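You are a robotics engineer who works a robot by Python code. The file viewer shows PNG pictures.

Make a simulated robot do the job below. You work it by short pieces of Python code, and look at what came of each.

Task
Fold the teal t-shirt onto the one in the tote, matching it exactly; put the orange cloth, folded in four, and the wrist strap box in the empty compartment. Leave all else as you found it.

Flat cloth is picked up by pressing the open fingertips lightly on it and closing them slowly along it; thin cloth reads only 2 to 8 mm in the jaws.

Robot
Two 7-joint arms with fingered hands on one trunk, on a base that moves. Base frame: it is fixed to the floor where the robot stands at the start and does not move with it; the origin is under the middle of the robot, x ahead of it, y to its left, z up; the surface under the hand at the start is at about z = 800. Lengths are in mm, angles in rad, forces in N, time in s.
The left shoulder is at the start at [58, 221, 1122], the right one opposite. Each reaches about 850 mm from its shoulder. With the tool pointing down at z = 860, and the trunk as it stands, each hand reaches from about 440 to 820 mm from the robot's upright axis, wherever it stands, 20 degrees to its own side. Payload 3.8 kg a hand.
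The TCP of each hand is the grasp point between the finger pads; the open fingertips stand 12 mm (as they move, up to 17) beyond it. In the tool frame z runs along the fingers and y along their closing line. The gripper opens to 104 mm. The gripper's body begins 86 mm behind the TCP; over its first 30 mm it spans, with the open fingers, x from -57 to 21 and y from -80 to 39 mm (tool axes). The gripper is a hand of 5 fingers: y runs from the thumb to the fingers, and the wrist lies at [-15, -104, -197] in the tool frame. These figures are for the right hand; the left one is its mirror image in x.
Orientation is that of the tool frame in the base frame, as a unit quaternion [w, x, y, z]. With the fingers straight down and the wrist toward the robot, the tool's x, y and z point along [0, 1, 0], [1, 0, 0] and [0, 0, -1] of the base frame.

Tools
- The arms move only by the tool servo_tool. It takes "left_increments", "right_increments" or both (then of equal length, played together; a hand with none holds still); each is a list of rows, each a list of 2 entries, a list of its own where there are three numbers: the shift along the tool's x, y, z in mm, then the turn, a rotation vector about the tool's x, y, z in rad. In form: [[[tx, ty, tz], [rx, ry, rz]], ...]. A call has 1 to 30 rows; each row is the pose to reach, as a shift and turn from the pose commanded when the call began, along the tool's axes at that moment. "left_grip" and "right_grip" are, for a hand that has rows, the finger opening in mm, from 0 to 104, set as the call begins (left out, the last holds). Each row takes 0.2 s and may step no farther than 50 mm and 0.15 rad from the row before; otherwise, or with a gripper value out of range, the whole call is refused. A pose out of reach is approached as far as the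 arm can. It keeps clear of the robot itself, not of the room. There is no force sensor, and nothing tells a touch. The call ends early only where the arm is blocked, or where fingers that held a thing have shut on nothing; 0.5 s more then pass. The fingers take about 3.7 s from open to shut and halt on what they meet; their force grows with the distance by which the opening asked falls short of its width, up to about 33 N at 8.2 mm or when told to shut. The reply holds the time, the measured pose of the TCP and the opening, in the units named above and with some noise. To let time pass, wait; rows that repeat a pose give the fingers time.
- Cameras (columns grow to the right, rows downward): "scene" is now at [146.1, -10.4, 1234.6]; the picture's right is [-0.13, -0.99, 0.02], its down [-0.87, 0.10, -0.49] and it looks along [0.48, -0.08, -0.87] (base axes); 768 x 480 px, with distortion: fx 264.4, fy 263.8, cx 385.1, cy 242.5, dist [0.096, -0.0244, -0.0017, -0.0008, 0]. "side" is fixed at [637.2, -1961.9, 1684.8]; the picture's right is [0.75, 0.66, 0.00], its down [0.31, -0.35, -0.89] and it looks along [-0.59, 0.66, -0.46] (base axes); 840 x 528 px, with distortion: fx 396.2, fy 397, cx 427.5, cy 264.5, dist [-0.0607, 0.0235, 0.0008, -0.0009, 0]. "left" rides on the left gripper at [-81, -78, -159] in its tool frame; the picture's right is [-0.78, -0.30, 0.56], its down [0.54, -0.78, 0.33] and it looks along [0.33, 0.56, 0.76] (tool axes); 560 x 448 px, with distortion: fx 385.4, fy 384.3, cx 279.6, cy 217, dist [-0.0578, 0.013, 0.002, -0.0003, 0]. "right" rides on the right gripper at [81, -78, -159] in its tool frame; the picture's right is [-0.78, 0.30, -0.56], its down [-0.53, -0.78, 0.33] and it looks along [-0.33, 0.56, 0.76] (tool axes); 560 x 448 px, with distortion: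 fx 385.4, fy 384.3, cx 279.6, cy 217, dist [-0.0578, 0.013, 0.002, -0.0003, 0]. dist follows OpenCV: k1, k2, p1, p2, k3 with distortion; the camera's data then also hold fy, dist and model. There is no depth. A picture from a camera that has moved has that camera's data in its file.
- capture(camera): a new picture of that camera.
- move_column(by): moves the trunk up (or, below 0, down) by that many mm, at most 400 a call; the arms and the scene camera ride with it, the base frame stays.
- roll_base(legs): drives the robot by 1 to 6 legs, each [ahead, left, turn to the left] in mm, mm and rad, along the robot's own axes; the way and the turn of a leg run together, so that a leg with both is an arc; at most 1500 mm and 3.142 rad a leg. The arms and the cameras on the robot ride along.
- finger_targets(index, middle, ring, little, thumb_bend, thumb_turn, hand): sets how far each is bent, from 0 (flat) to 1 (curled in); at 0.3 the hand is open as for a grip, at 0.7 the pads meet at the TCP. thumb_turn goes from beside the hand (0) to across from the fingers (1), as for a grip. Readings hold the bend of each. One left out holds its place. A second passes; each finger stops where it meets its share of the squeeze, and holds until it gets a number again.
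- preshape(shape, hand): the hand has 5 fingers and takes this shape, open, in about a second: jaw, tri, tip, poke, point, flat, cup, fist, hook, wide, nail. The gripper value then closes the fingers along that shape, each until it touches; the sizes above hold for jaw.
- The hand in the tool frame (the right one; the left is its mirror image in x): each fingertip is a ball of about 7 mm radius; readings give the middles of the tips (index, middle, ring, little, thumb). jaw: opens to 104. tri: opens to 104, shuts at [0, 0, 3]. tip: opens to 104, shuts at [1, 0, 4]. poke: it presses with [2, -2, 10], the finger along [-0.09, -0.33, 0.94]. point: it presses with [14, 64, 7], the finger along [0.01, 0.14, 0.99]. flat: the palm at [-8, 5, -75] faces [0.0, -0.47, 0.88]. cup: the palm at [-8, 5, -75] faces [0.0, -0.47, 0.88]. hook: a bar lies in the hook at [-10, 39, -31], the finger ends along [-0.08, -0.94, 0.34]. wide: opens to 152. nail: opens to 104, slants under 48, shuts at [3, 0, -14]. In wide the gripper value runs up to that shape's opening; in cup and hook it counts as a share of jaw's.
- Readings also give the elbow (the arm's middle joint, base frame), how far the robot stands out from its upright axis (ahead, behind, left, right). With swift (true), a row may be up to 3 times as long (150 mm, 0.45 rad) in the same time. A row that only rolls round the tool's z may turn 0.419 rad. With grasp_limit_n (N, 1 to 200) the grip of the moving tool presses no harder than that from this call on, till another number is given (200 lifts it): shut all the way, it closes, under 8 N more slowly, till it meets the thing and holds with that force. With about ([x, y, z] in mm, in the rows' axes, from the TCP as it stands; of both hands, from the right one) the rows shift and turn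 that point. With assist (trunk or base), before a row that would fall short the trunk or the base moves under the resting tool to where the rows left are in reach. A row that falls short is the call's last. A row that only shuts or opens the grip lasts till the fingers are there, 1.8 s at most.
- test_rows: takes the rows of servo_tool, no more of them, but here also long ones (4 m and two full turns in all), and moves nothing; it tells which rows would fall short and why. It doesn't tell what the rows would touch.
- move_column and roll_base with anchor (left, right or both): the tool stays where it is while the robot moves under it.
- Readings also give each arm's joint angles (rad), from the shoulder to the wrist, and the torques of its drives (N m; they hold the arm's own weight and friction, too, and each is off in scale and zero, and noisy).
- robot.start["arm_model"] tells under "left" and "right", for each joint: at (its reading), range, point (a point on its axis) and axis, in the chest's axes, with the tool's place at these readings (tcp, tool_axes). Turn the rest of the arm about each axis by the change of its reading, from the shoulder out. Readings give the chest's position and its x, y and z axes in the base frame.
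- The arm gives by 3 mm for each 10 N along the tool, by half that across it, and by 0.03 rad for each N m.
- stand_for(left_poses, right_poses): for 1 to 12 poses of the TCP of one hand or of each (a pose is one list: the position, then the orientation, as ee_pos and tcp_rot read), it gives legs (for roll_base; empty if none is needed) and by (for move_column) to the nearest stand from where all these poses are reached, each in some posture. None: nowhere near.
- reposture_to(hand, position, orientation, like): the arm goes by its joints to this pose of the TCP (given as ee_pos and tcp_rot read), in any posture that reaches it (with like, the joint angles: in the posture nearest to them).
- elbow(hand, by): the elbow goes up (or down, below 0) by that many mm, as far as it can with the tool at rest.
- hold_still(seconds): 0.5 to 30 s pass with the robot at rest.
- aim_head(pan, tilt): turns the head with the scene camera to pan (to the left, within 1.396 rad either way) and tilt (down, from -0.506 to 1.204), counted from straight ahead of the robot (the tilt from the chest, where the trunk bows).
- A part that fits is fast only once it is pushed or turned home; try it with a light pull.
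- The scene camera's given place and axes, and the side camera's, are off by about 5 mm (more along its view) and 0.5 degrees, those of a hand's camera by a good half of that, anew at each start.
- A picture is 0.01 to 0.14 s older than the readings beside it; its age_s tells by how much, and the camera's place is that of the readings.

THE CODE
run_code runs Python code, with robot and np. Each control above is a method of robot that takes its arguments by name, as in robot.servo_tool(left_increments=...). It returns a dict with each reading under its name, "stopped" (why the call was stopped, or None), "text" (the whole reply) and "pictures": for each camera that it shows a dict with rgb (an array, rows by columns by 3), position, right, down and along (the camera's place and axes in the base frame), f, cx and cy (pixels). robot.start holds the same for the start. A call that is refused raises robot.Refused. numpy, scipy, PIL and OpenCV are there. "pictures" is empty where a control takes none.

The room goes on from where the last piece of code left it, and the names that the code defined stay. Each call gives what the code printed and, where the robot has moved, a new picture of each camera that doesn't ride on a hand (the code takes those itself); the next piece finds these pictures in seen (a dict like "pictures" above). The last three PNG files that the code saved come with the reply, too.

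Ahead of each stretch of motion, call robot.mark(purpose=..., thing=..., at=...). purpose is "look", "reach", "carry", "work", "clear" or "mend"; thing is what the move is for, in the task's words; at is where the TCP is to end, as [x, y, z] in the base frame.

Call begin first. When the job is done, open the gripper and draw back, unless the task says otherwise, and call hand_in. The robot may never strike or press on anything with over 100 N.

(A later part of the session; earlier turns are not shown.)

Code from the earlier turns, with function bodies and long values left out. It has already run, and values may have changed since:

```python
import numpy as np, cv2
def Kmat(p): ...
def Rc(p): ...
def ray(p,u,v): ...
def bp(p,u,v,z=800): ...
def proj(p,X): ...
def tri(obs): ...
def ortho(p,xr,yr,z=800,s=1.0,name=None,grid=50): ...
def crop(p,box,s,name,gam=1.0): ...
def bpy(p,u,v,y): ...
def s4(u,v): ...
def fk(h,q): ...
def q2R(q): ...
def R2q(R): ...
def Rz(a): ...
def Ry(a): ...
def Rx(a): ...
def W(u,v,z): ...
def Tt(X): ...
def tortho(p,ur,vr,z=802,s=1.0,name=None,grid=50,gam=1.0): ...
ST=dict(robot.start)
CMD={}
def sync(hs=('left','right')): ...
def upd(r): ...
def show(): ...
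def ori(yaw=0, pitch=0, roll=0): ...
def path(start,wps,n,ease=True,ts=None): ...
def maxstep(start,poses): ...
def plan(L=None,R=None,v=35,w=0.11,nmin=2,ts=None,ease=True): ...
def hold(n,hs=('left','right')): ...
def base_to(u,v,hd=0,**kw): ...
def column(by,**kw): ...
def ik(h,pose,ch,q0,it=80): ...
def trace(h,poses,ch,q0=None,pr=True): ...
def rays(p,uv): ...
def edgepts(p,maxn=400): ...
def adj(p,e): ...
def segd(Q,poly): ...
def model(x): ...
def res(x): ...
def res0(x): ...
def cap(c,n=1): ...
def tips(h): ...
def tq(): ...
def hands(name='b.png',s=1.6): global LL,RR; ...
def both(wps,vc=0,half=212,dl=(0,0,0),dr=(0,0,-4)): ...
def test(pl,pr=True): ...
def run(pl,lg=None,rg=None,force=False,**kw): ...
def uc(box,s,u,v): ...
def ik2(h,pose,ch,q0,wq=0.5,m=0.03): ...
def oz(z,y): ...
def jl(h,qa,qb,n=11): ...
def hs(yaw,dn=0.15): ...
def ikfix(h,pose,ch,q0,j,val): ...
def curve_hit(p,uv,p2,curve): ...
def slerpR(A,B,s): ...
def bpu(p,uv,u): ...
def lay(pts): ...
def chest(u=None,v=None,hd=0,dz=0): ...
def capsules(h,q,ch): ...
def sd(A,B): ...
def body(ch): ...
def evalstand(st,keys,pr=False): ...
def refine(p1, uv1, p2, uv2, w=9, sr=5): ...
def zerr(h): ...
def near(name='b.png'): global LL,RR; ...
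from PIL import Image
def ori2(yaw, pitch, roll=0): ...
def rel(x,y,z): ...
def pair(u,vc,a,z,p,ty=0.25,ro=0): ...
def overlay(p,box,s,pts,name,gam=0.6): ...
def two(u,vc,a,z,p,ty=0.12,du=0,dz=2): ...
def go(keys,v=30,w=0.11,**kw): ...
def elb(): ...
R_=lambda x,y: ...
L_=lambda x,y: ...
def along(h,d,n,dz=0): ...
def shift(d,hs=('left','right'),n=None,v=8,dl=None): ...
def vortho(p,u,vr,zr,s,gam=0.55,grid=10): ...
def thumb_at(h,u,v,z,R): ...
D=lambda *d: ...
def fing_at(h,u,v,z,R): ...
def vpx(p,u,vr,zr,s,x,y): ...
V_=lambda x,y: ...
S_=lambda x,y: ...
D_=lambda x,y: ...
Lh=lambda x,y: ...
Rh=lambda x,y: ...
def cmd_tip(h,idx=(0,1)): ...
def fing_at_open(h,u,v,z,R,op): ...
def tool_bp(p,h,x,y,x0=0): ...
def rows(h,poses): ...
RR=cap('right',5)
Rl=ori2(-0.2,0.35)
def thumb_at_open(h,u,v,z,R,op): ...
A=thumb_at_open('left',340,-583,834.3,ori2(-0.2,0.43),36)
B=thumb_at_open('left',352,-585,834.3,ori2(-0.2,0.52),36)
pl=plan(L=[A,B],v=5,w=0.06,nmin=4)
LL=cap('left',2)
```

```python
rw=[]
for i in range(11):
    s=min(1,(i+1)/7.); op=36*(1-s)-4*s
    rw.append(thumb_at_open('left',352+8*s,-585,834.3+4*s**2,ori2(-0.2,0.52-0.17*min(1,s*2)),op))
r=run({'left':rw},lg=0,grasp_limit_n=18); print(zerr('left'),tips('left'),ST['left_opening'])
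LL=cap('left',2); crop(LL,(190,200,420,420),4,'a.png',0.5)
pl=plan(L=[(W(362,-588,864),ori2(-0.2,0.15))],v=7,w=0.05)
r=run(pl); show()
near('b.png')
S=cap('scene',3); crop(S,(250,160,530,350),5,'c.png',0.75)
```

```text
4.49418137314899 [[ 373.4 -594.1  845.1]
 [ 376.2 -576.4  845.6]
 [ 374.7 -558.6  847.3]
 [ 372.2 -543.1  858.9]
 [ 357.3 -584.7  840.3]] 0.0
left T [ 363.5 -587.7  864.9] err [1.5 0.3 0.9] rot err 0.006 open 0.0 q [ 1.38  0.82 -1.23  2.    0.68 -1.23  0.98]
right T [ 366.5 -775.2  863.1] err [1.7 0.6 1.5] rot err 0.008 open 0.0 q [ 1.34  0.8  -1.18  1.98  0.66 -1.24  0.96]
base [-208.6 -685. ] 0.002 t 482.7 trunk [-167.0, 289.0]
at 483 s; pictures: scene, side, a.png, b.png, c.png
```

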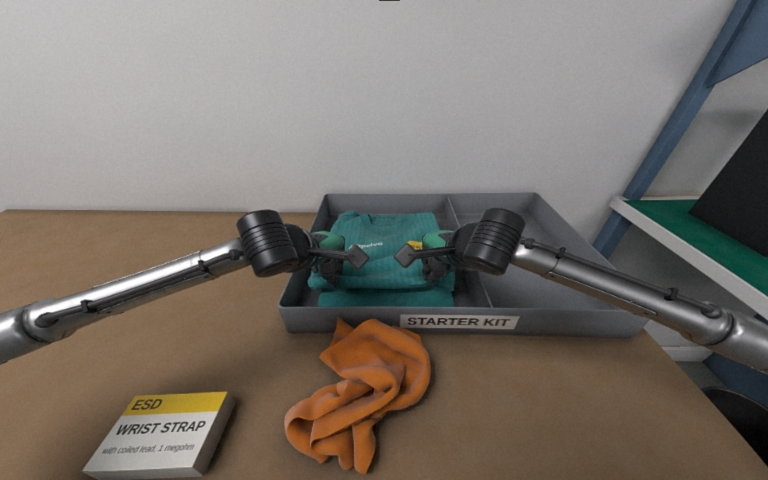

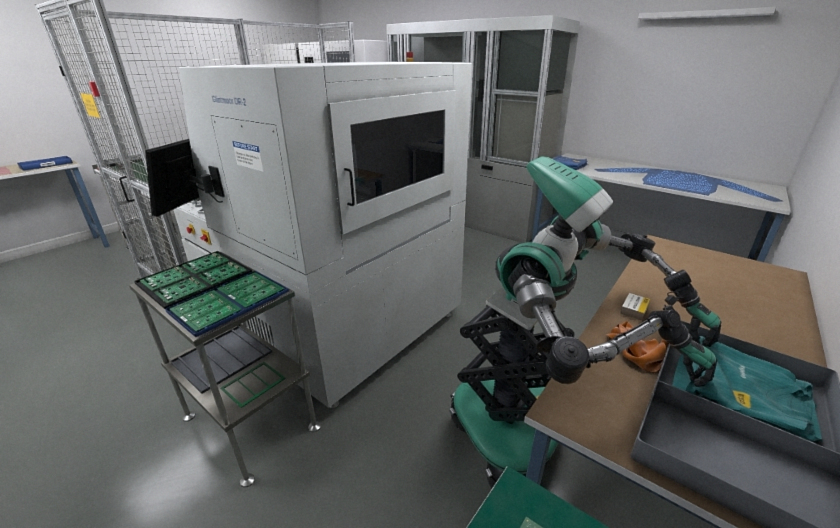

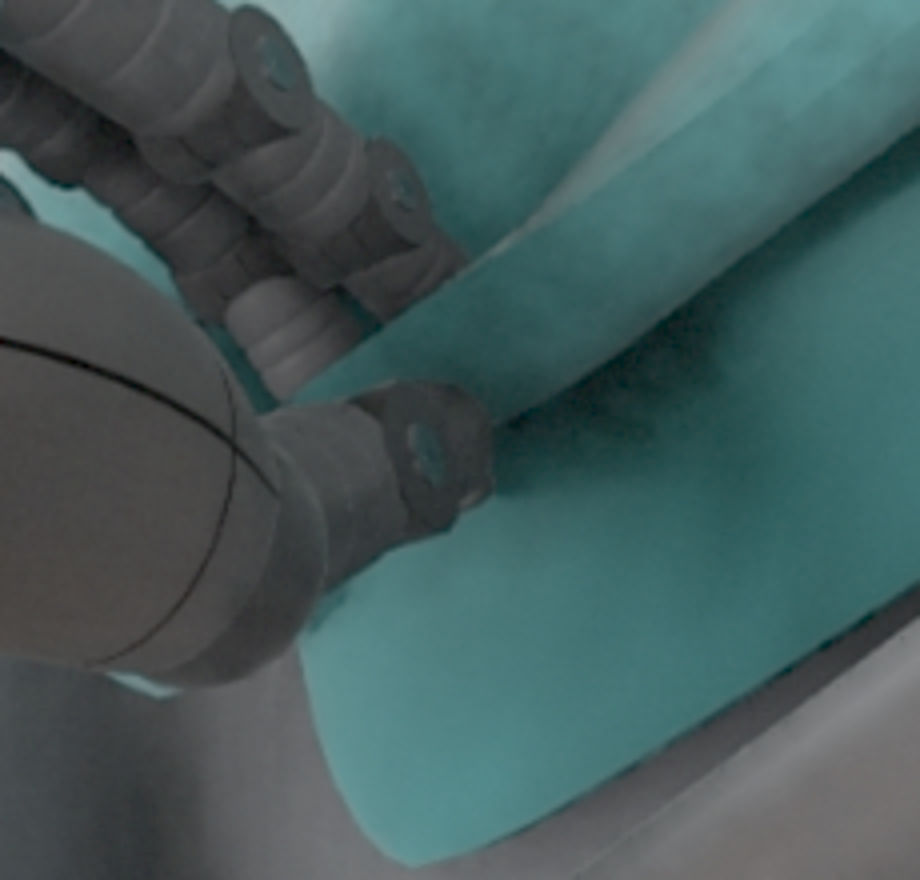

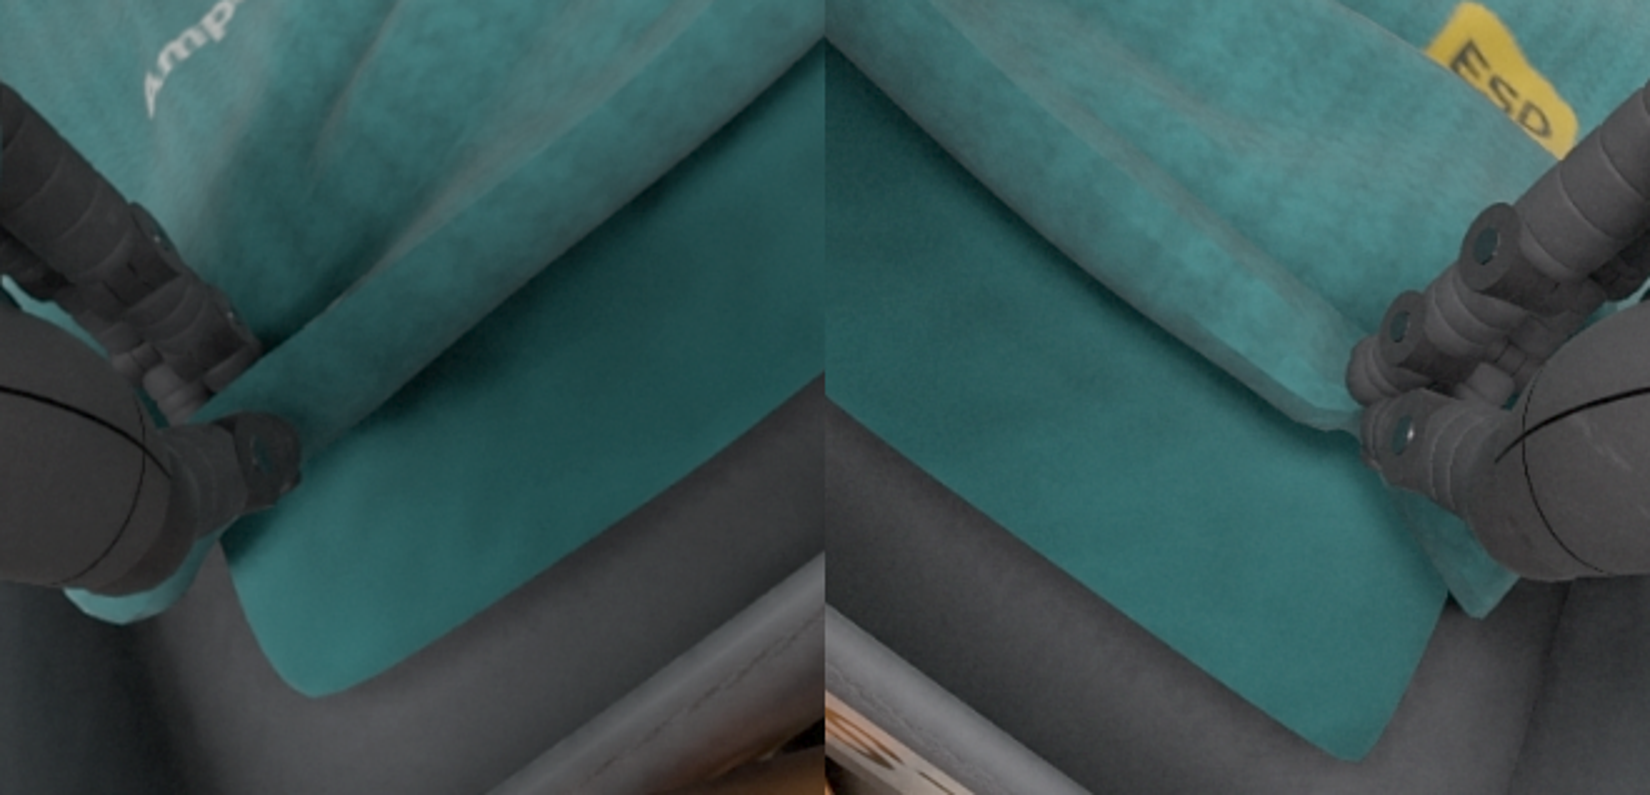

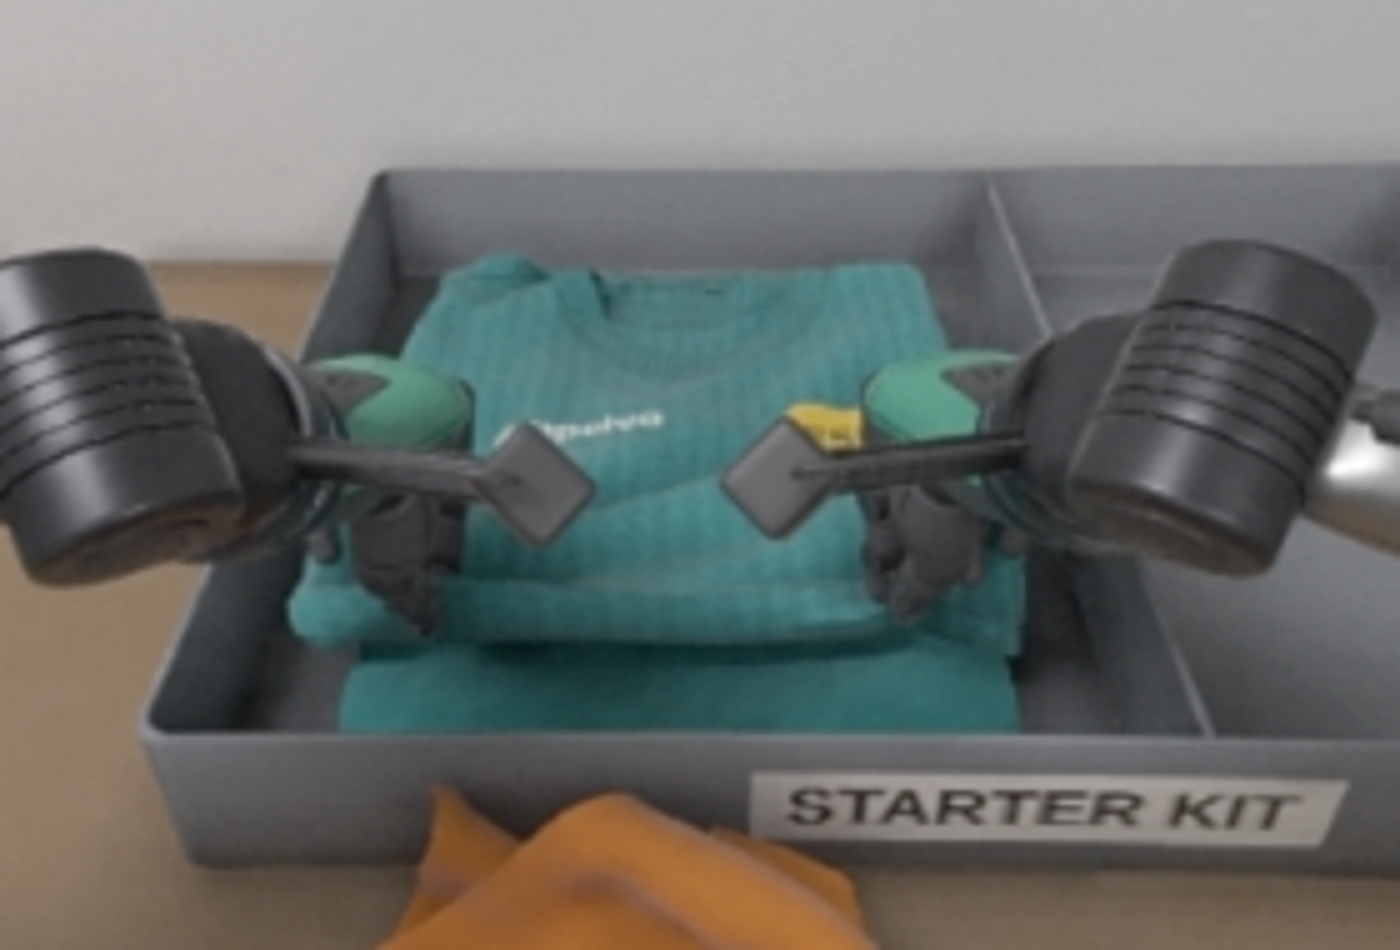

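```python
Sa=S
robot.mark(purpose="mend",thing="teal t-shirt",at=[float(x) for x in W(311,-682,870)])
pl=plan(L=[(W(312,-588,870),ori2(-0.2,-0.03))],R=[(W(307,-778,868),ori2(0.2,-0.03))],v=8,w=0.05)
r=run(pl); show(); elb()
hands('b.png'); S=cap('scene',3)
a=tortho(Sa,(260,720),(-880,-490),z=846,s=1.8,gam=0.7); b=tortho(S,(260,720),(-880,-490),z=846,s=1.8,gam=0.7)
Image.fromarray(np.hstack([a,b])).save('c.png')
```

```text
left T [ 313.4 -587.9  871.3] err [1.4 0.1 1.3] rot err 0.004 open 0.0 q [ 1.42  0.82 -1.2   2.06  0.88 -1.42  0.96]
right T [ 309.2 -776.8  869.4] err [2.2 1.2 1.4] rot err 0.004 open 0.0 q [ 1.38  0.82 -1.16  2.08  0.86 -1.43  0.96]
base [-208.6 -685. ] 0.002 t 485.2 trunk [-167.0, 289.0]
elbows [  68. -268. 1013.] [   67. -1099.  1005.]
at 485 s; pictures: scene, side, b.png, c.png
```

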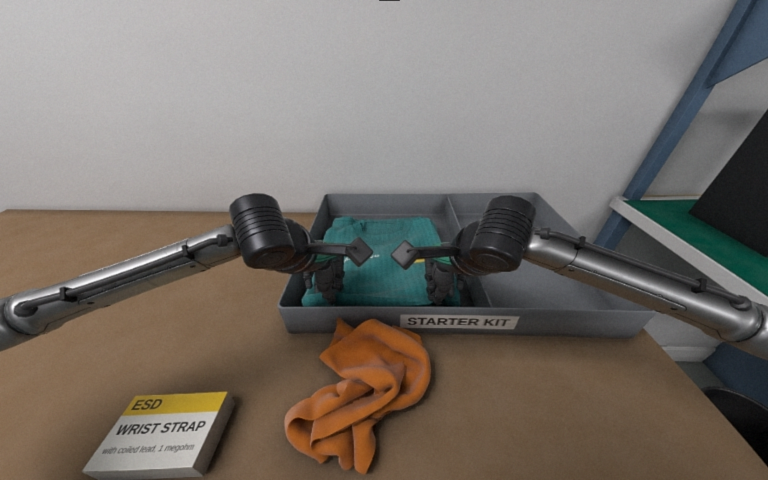

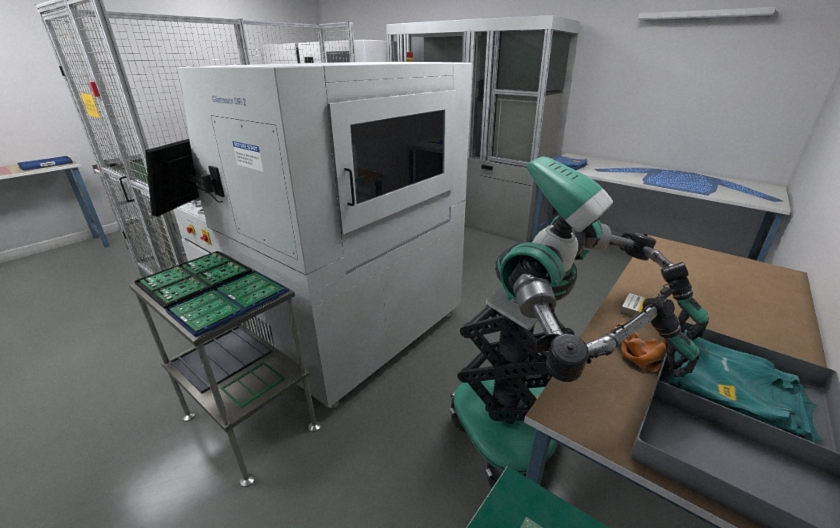

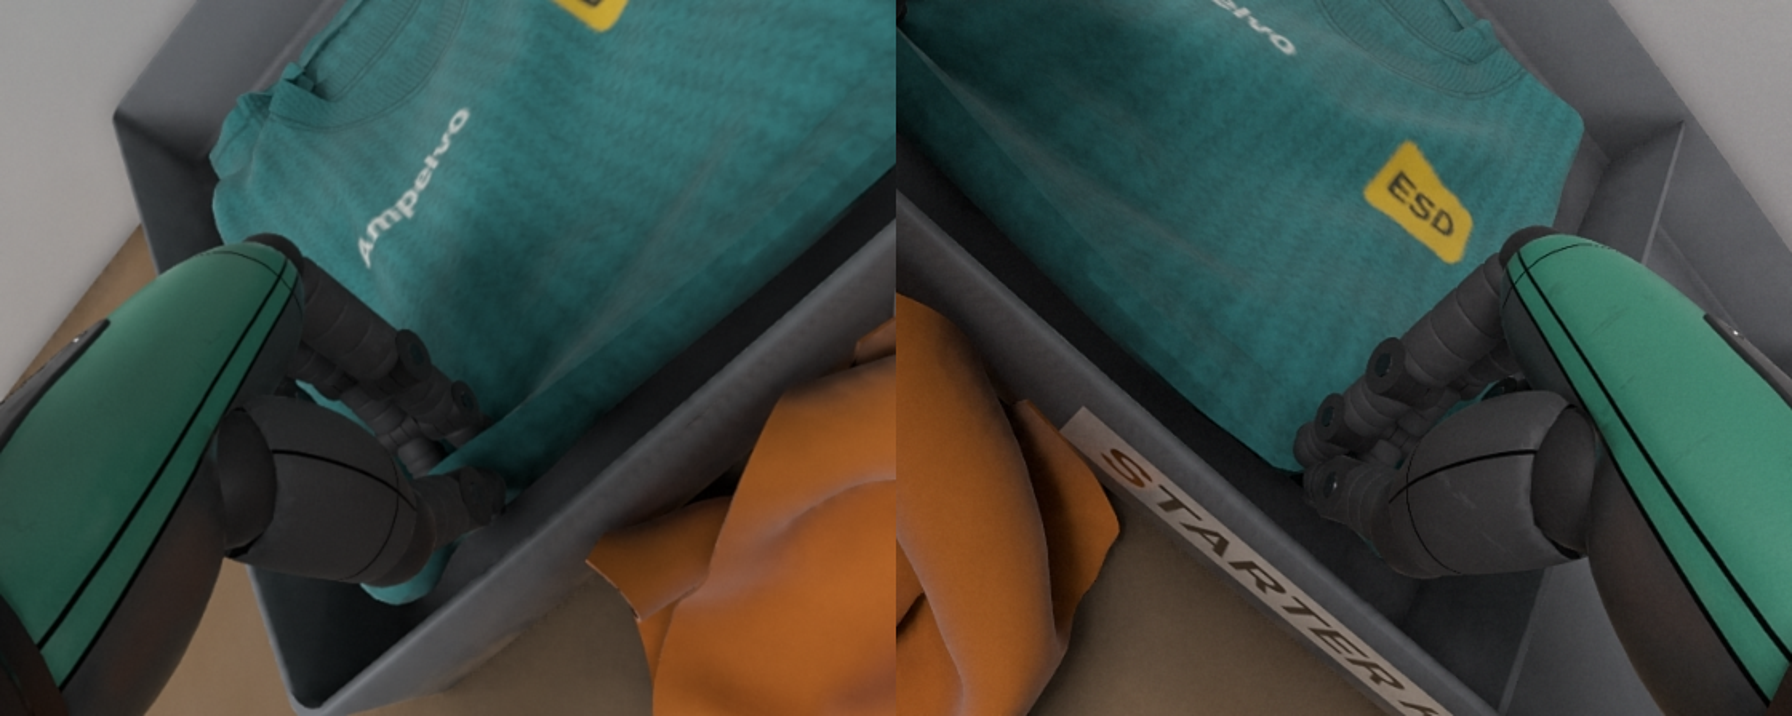

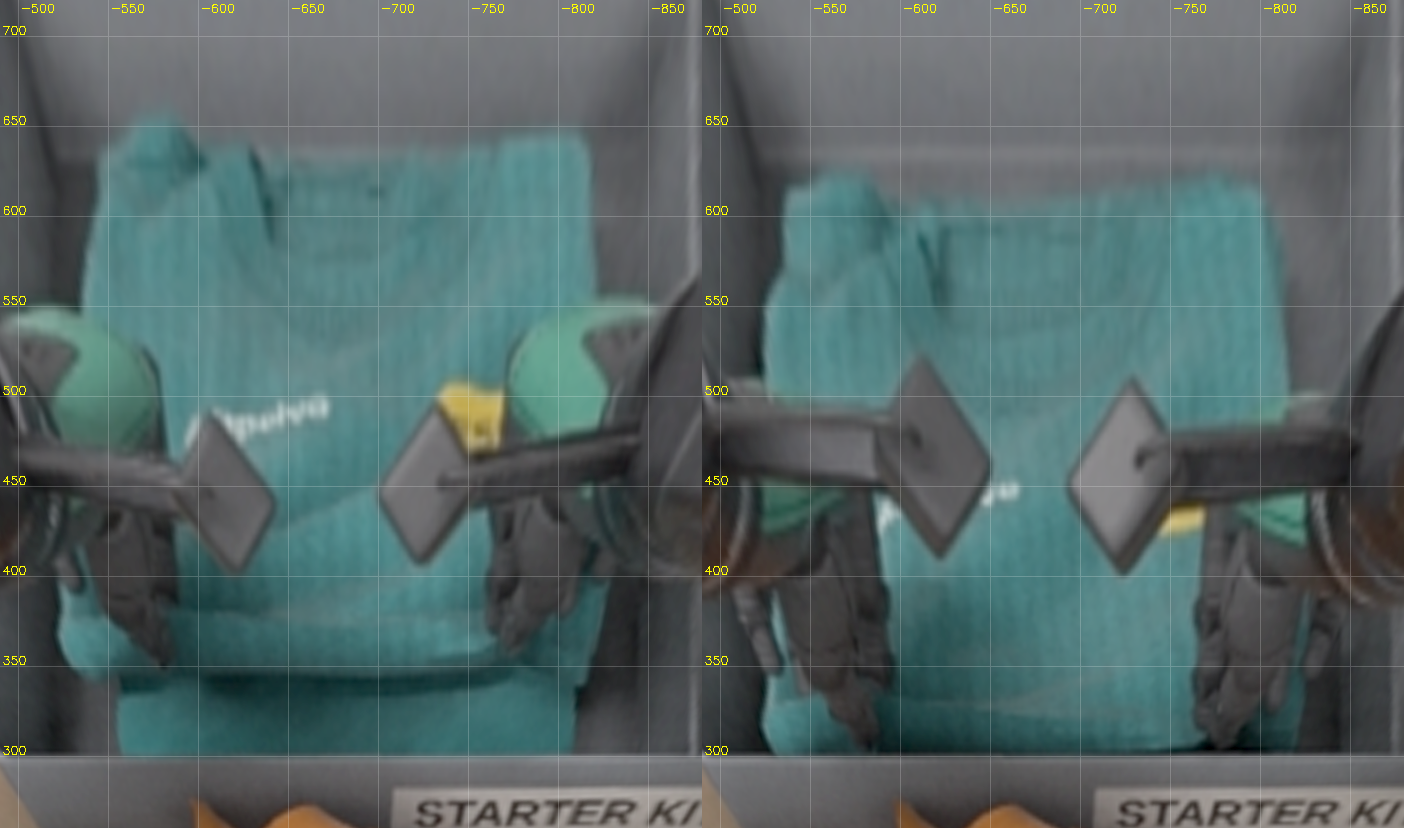

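```python
pl=plan(L=[(W(312,-595,864),ori2(-0.2,-0.05))],R=[(W(307,-788,862),ori2(0.2,-0.05))],v=5,w=0.05)
r=run(pl)
pl={h:along(h,[0,12,0],5) for h in('left','right')}
r=run(pl,lg=24,rg=24)
robot.mark(purpose="mend",thing="teal t-shirt",at=[float(x) for x in W(520,-682,905)])
pl=plan(L=[(CMD['left'][0]+D(4,0,32),ori2(-0.2,0)),(W(400,-596,915),ori2(-0.22,0.05))],R=[(CMD['right'][0]+D(4,0,32),ori2(0.2,0)),(W(400,-780,915),ori2(0.22,0.05))],v=22)
r=run(pl); show(); elb()
hands('b.png'); S=cap('scene',3)
a=tortho(LL,(260,700),(-880,-490),z=850,s=1.8,gam=0.6); b=tortho(RR,(260,700),(-880,-490),z=850,s=1.8,gam=0.6)
Image.fromarray(np.hstack([a,b])).save('a.png')
SD=cap('side',6); crop(SD,(650,310,840,460),8,'c.png',0.6)
```

```text
left T [ 400.9 -595.4  916.6] err [0.9 0.6 1.6] rot err 0.005 open 24.8 q [ 1.52  0.66 -1.16  1.75  0.91 -1.34  0.78]
right T [ 401.8 -778.7  917.3] err [1.8 1.3 2.3] rot err 0.002 open 25.2 q [ 1.49  0.68 -1.12  1.76  0.9  -1.35  0.76]
base [-208.7 -685. ] 0.002 t 490.1 trunk [-167.0, 289.0]
elbows [  99. -303. 1027.] [   97. -1068.  1022.]
at 490 s; pictures: scene, side, b.png, a.png, c.png
```

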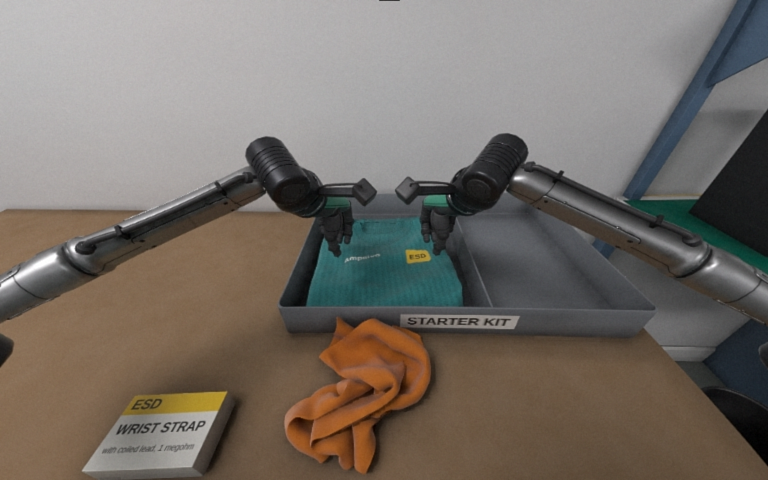

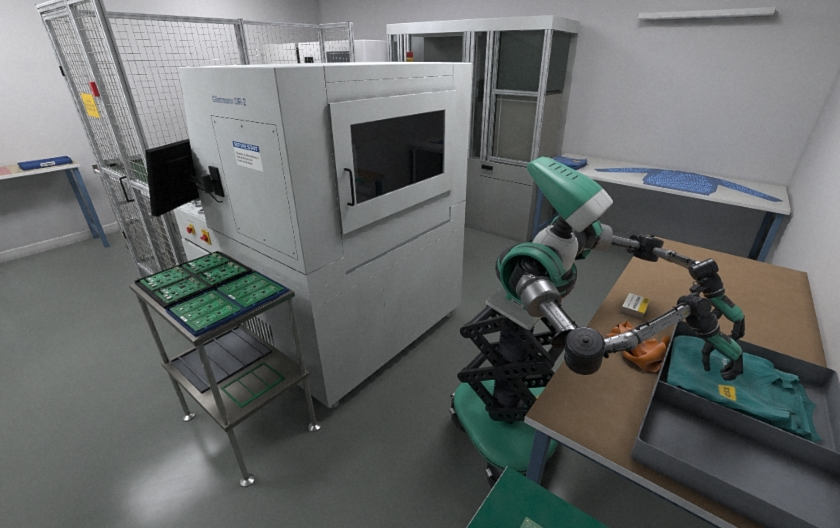

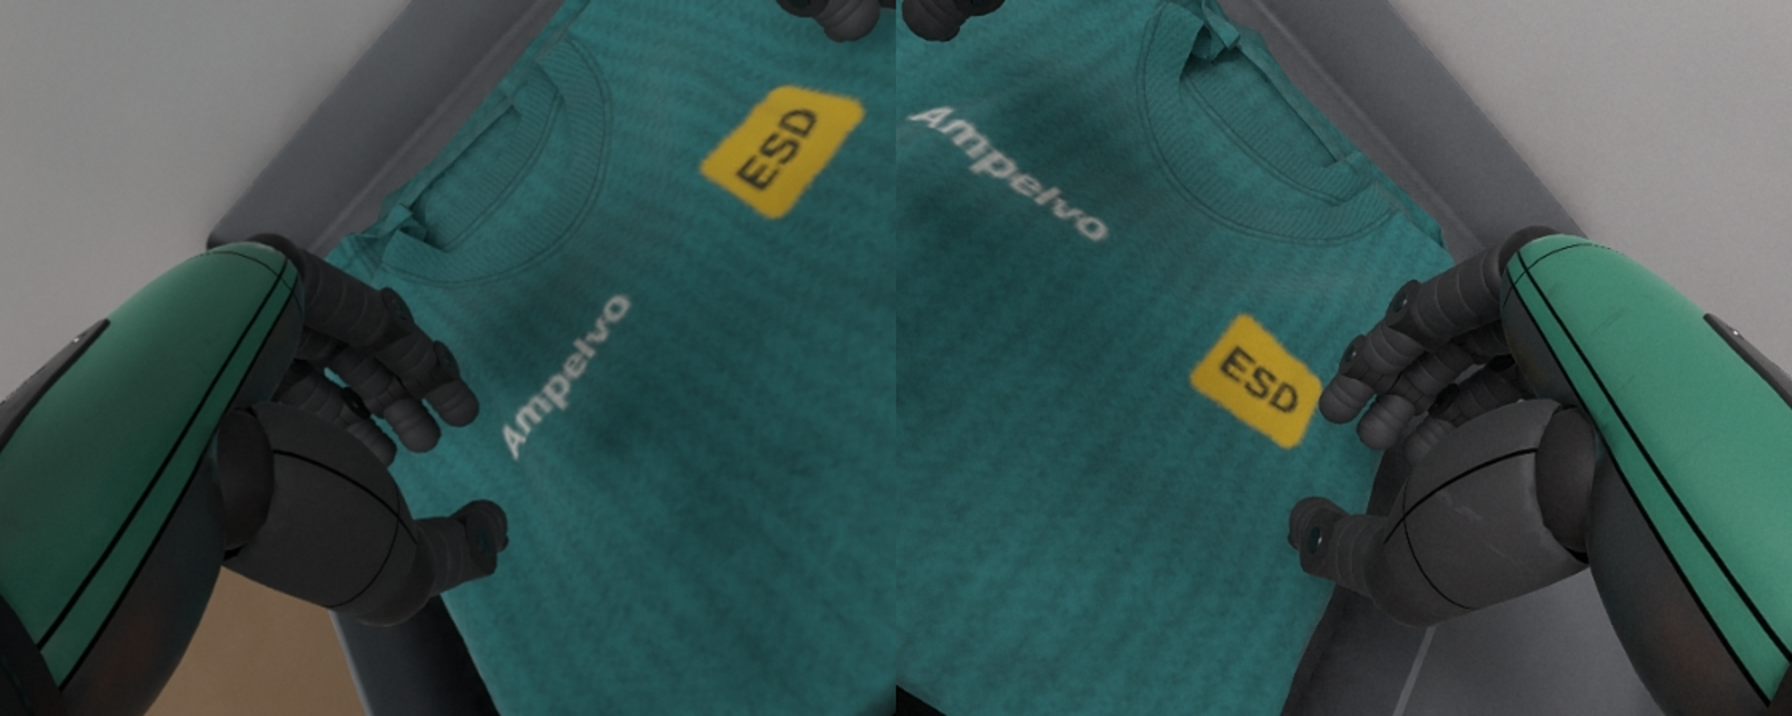

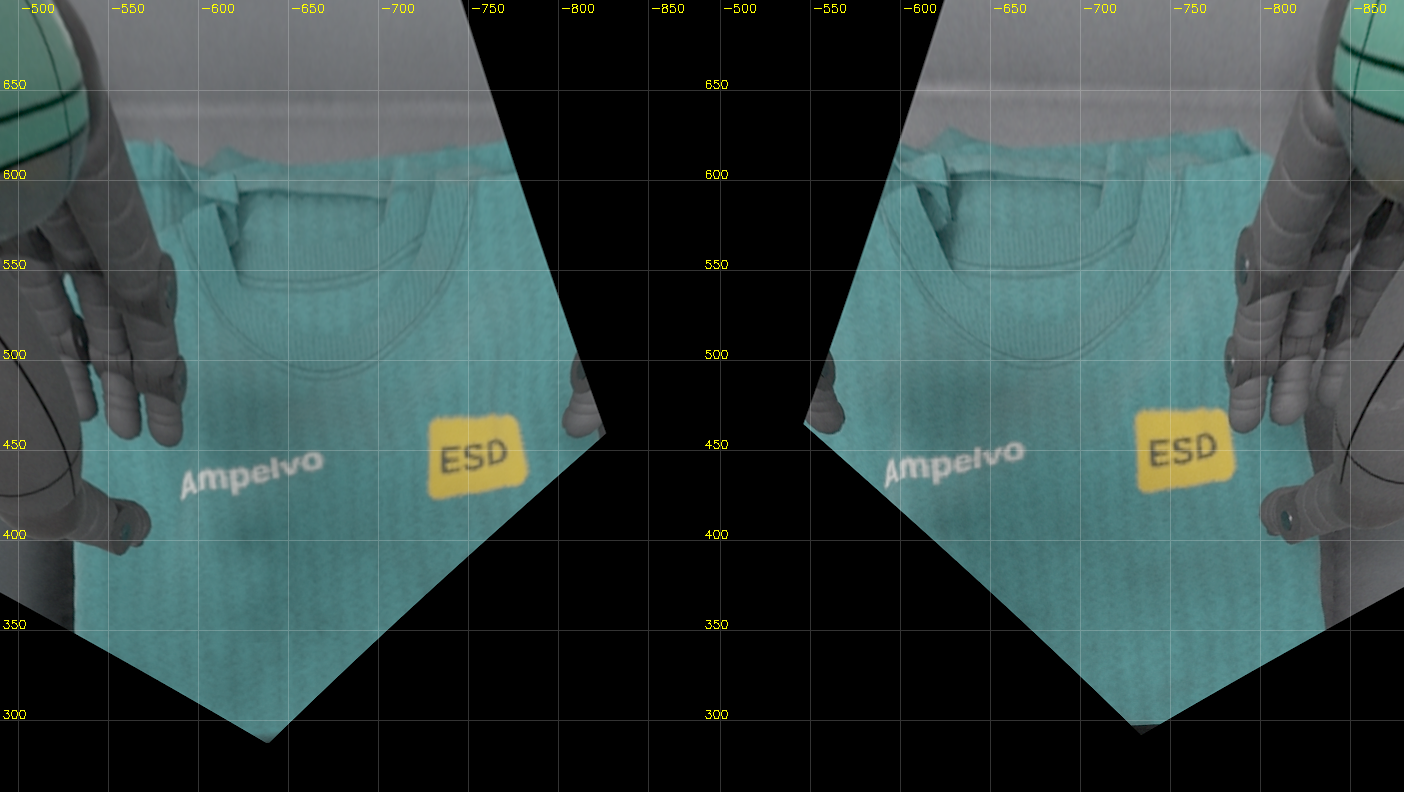

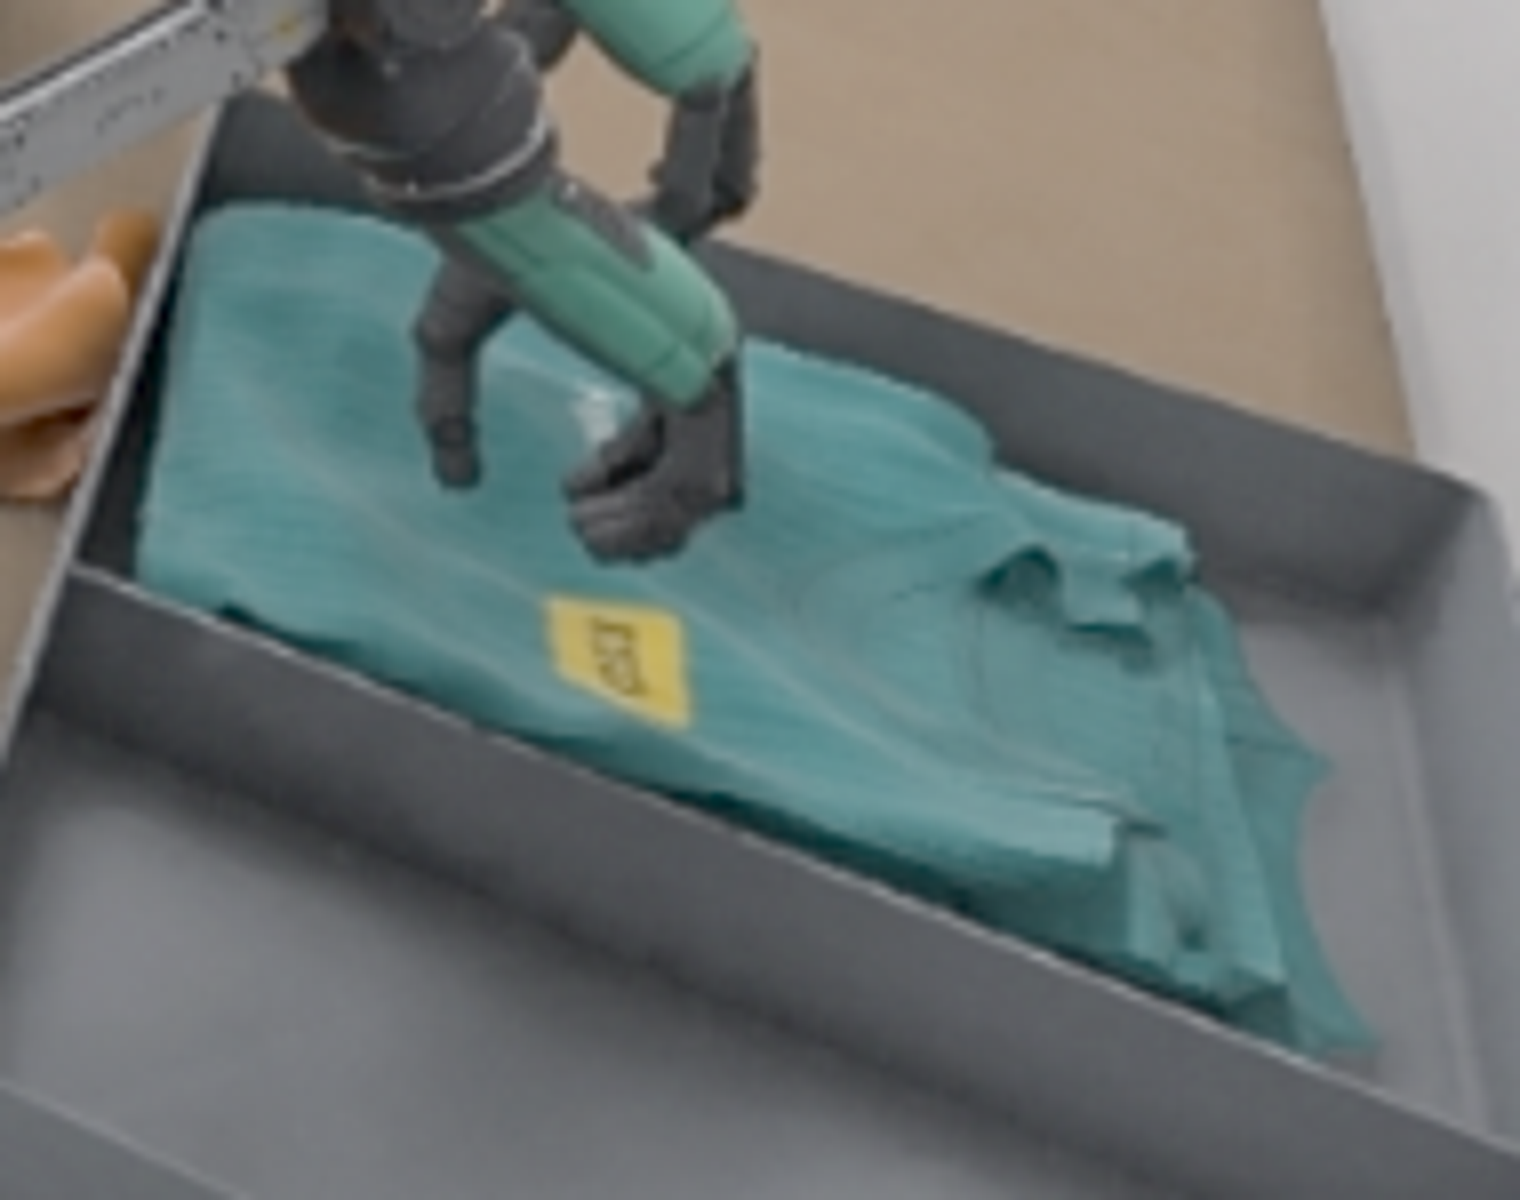

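```python
LL1,RR1=LL,RR
pl=plan(L=[(W(520,-584,912),ori2(-0.24,0.05))],R=[(W(545,-768,912),ori2(0.24,0.05))],v=30)
r=run(pl,lg=50,rg=50); show(); elb()
hands('b.png')
a=tortho(LL,(450,700),(-780,-500),z=855,s=3,gam=0.6,grid=20); b=tortho(RR,(450,700),(-850,-570),z=855,s=3,gam=0.6,grid=20)
Image.fromarray(np.hstack([a,b])).save('a.png')
S=cap('scene',4); tortho(S,(260,720),(-880,-490),z=855,s=2.2,gam=0.7,name='c.png')
```

```text
left T [ 521.2 -584.3  913.9] err [ 1.2 -0.3  1.9] rot err 0.005 open 49.6 q [ 1.61  0.39 -1.16  1.09  0.98 -1.15  0.42]
right T [ 546.3 -767.7  914.8] err [1.3 0.3 2.8] rot err 0.006 open 48.8 q [ 1.63  0.26 -1.12  0.88  0.96 -1.11  0.34]
base [-208.7 -685. ] 0.002 t 491.9 trunk [-167.0, 289.0]
elbows [ 137. -377. 1043.] [ 147. -954. 1050.]
at 492 s; pictures: scene, side, b.png, a.png, c.png
```

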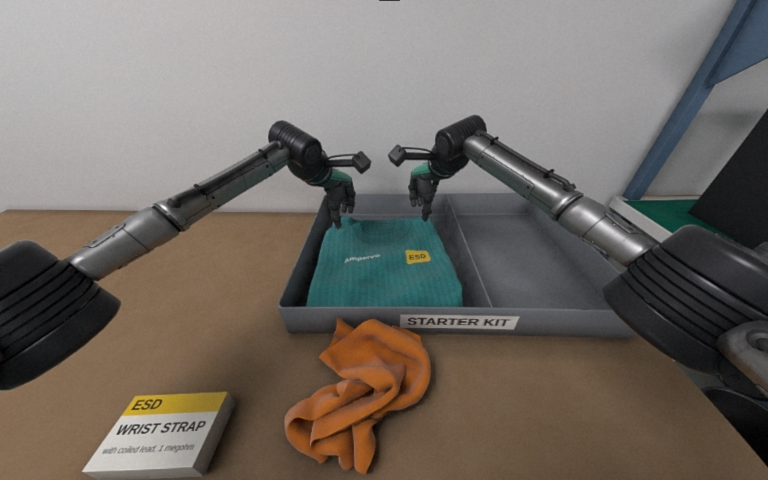

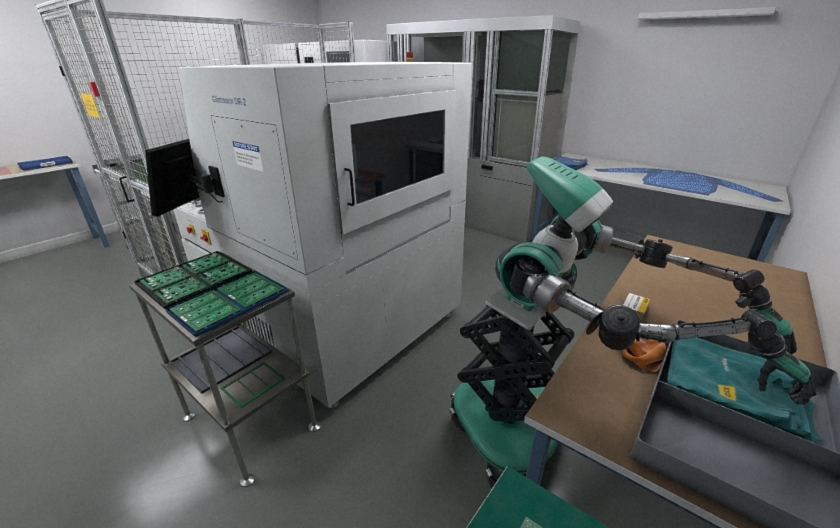

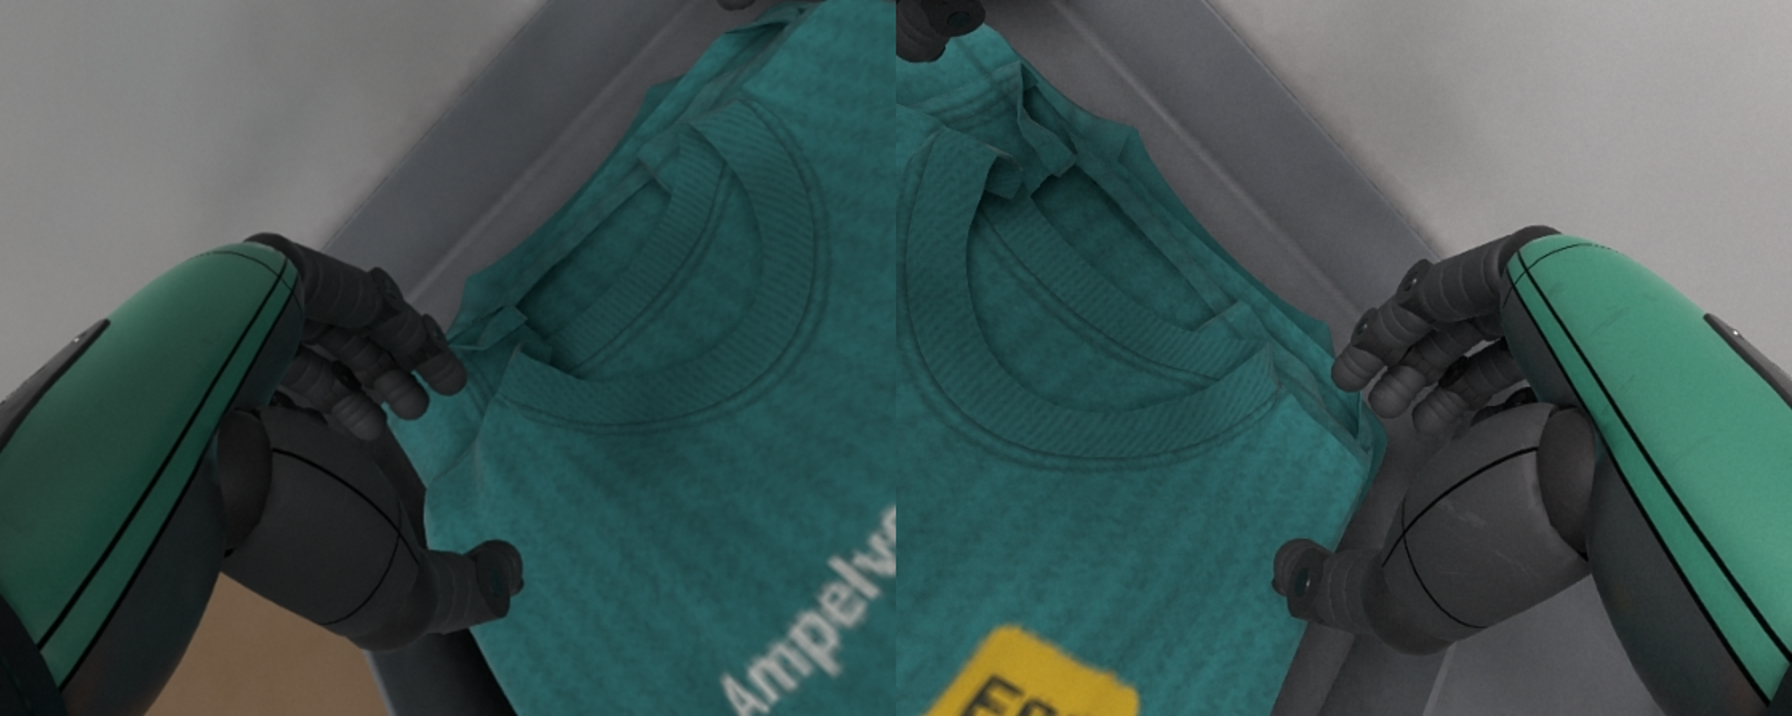

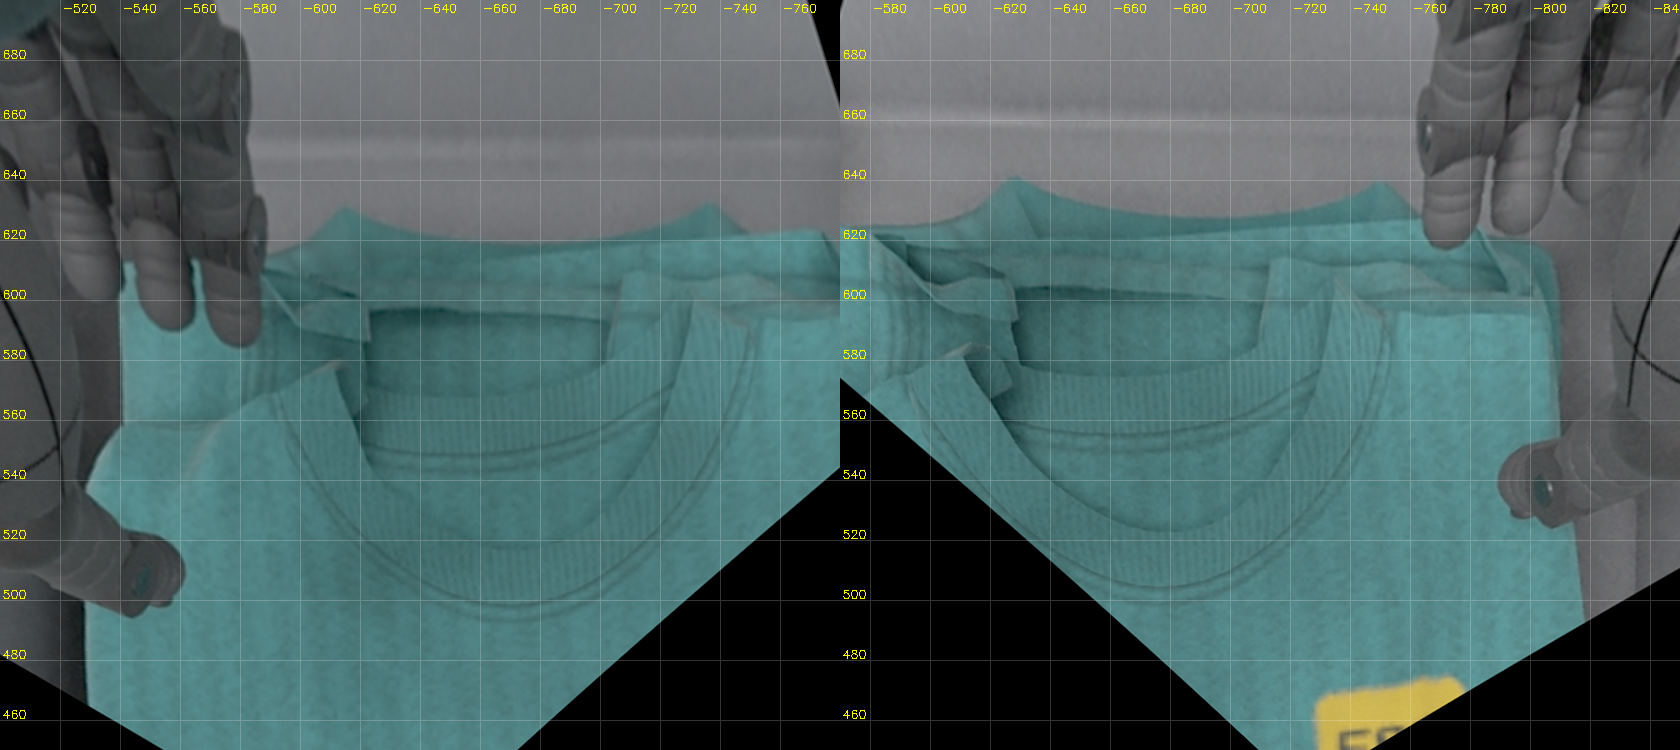

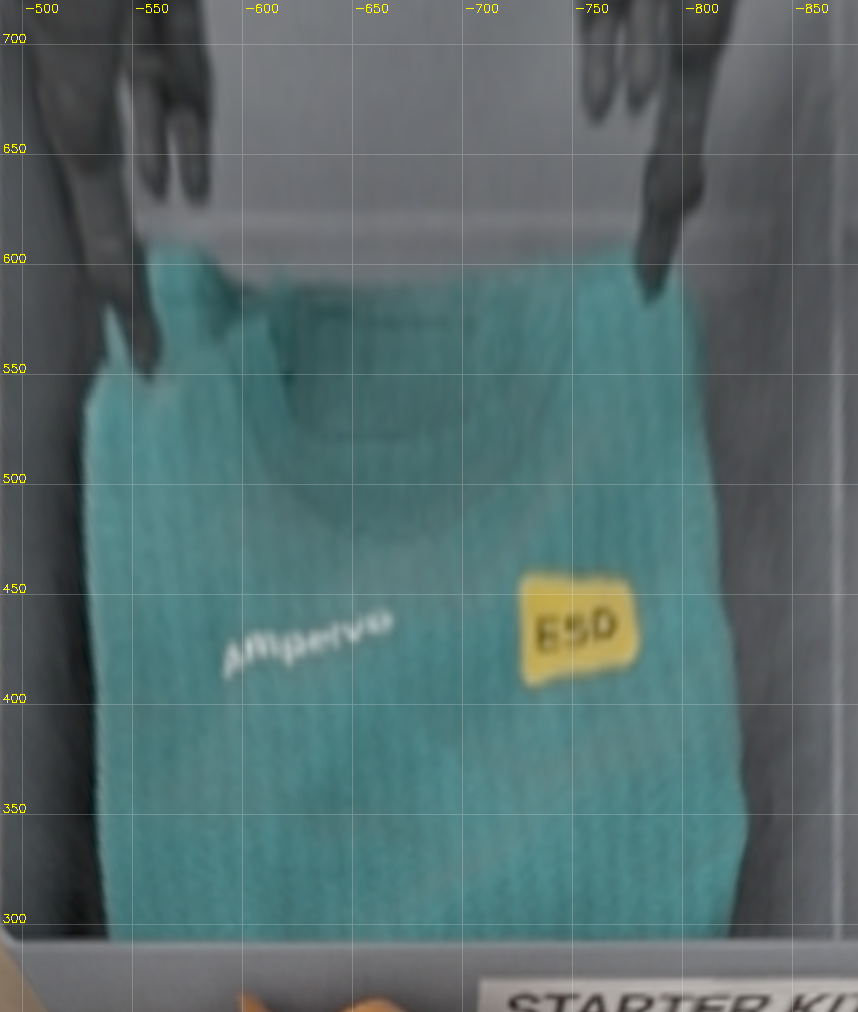

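```python
def t2(l,r_): 
    X=tri([(LL,l[0]/1.6,l[1]/1.6),(RR,(r_[0]-896)/1.6,r_[1]/1.6)]); X=X[0] if isinstance(X,tuple) else X
    return Tt(X).round(1)
for nm,l,r_ in [('Ltip',(520,347),(1010,158)),('Louter',(497,400),(938,130)),('Rtip',(690,123),(1268,348)),('Router',(745,95),(1281,392)),('Rback',(640,157),(1240,303)),('Lflap',(527,325),(1075,160)),('modelL',(468,279),(1134,128)),('modelR',(651,90),(1328,324))]:
    print(nm,t2(l,r_))
crop(LL,(220,150,400,330),6,'a.png',0.5); crop(RR,(170,150,350,330),6,'b.png',0.5); crop(RR,(0,0,160,140),7,'c.png',0.5)
```

```text
Ltip [ 588.7 -610.6  844.5]
Louter [ 577.8 -586.4  841.5]
Rtip [ 618.6 -739.6  834.9]
Router [ 594.3 -754.2  851. ]
Rback [ 630.9 -715.8  829. ]
Lflap [ 618.7 -617.3  823.6]
modelL [ 689.4 -607.1  798.6]
modelR [ 693.9 -763.3  793.7]
at 492 s; pictures: a.png, b.png, c.png
```

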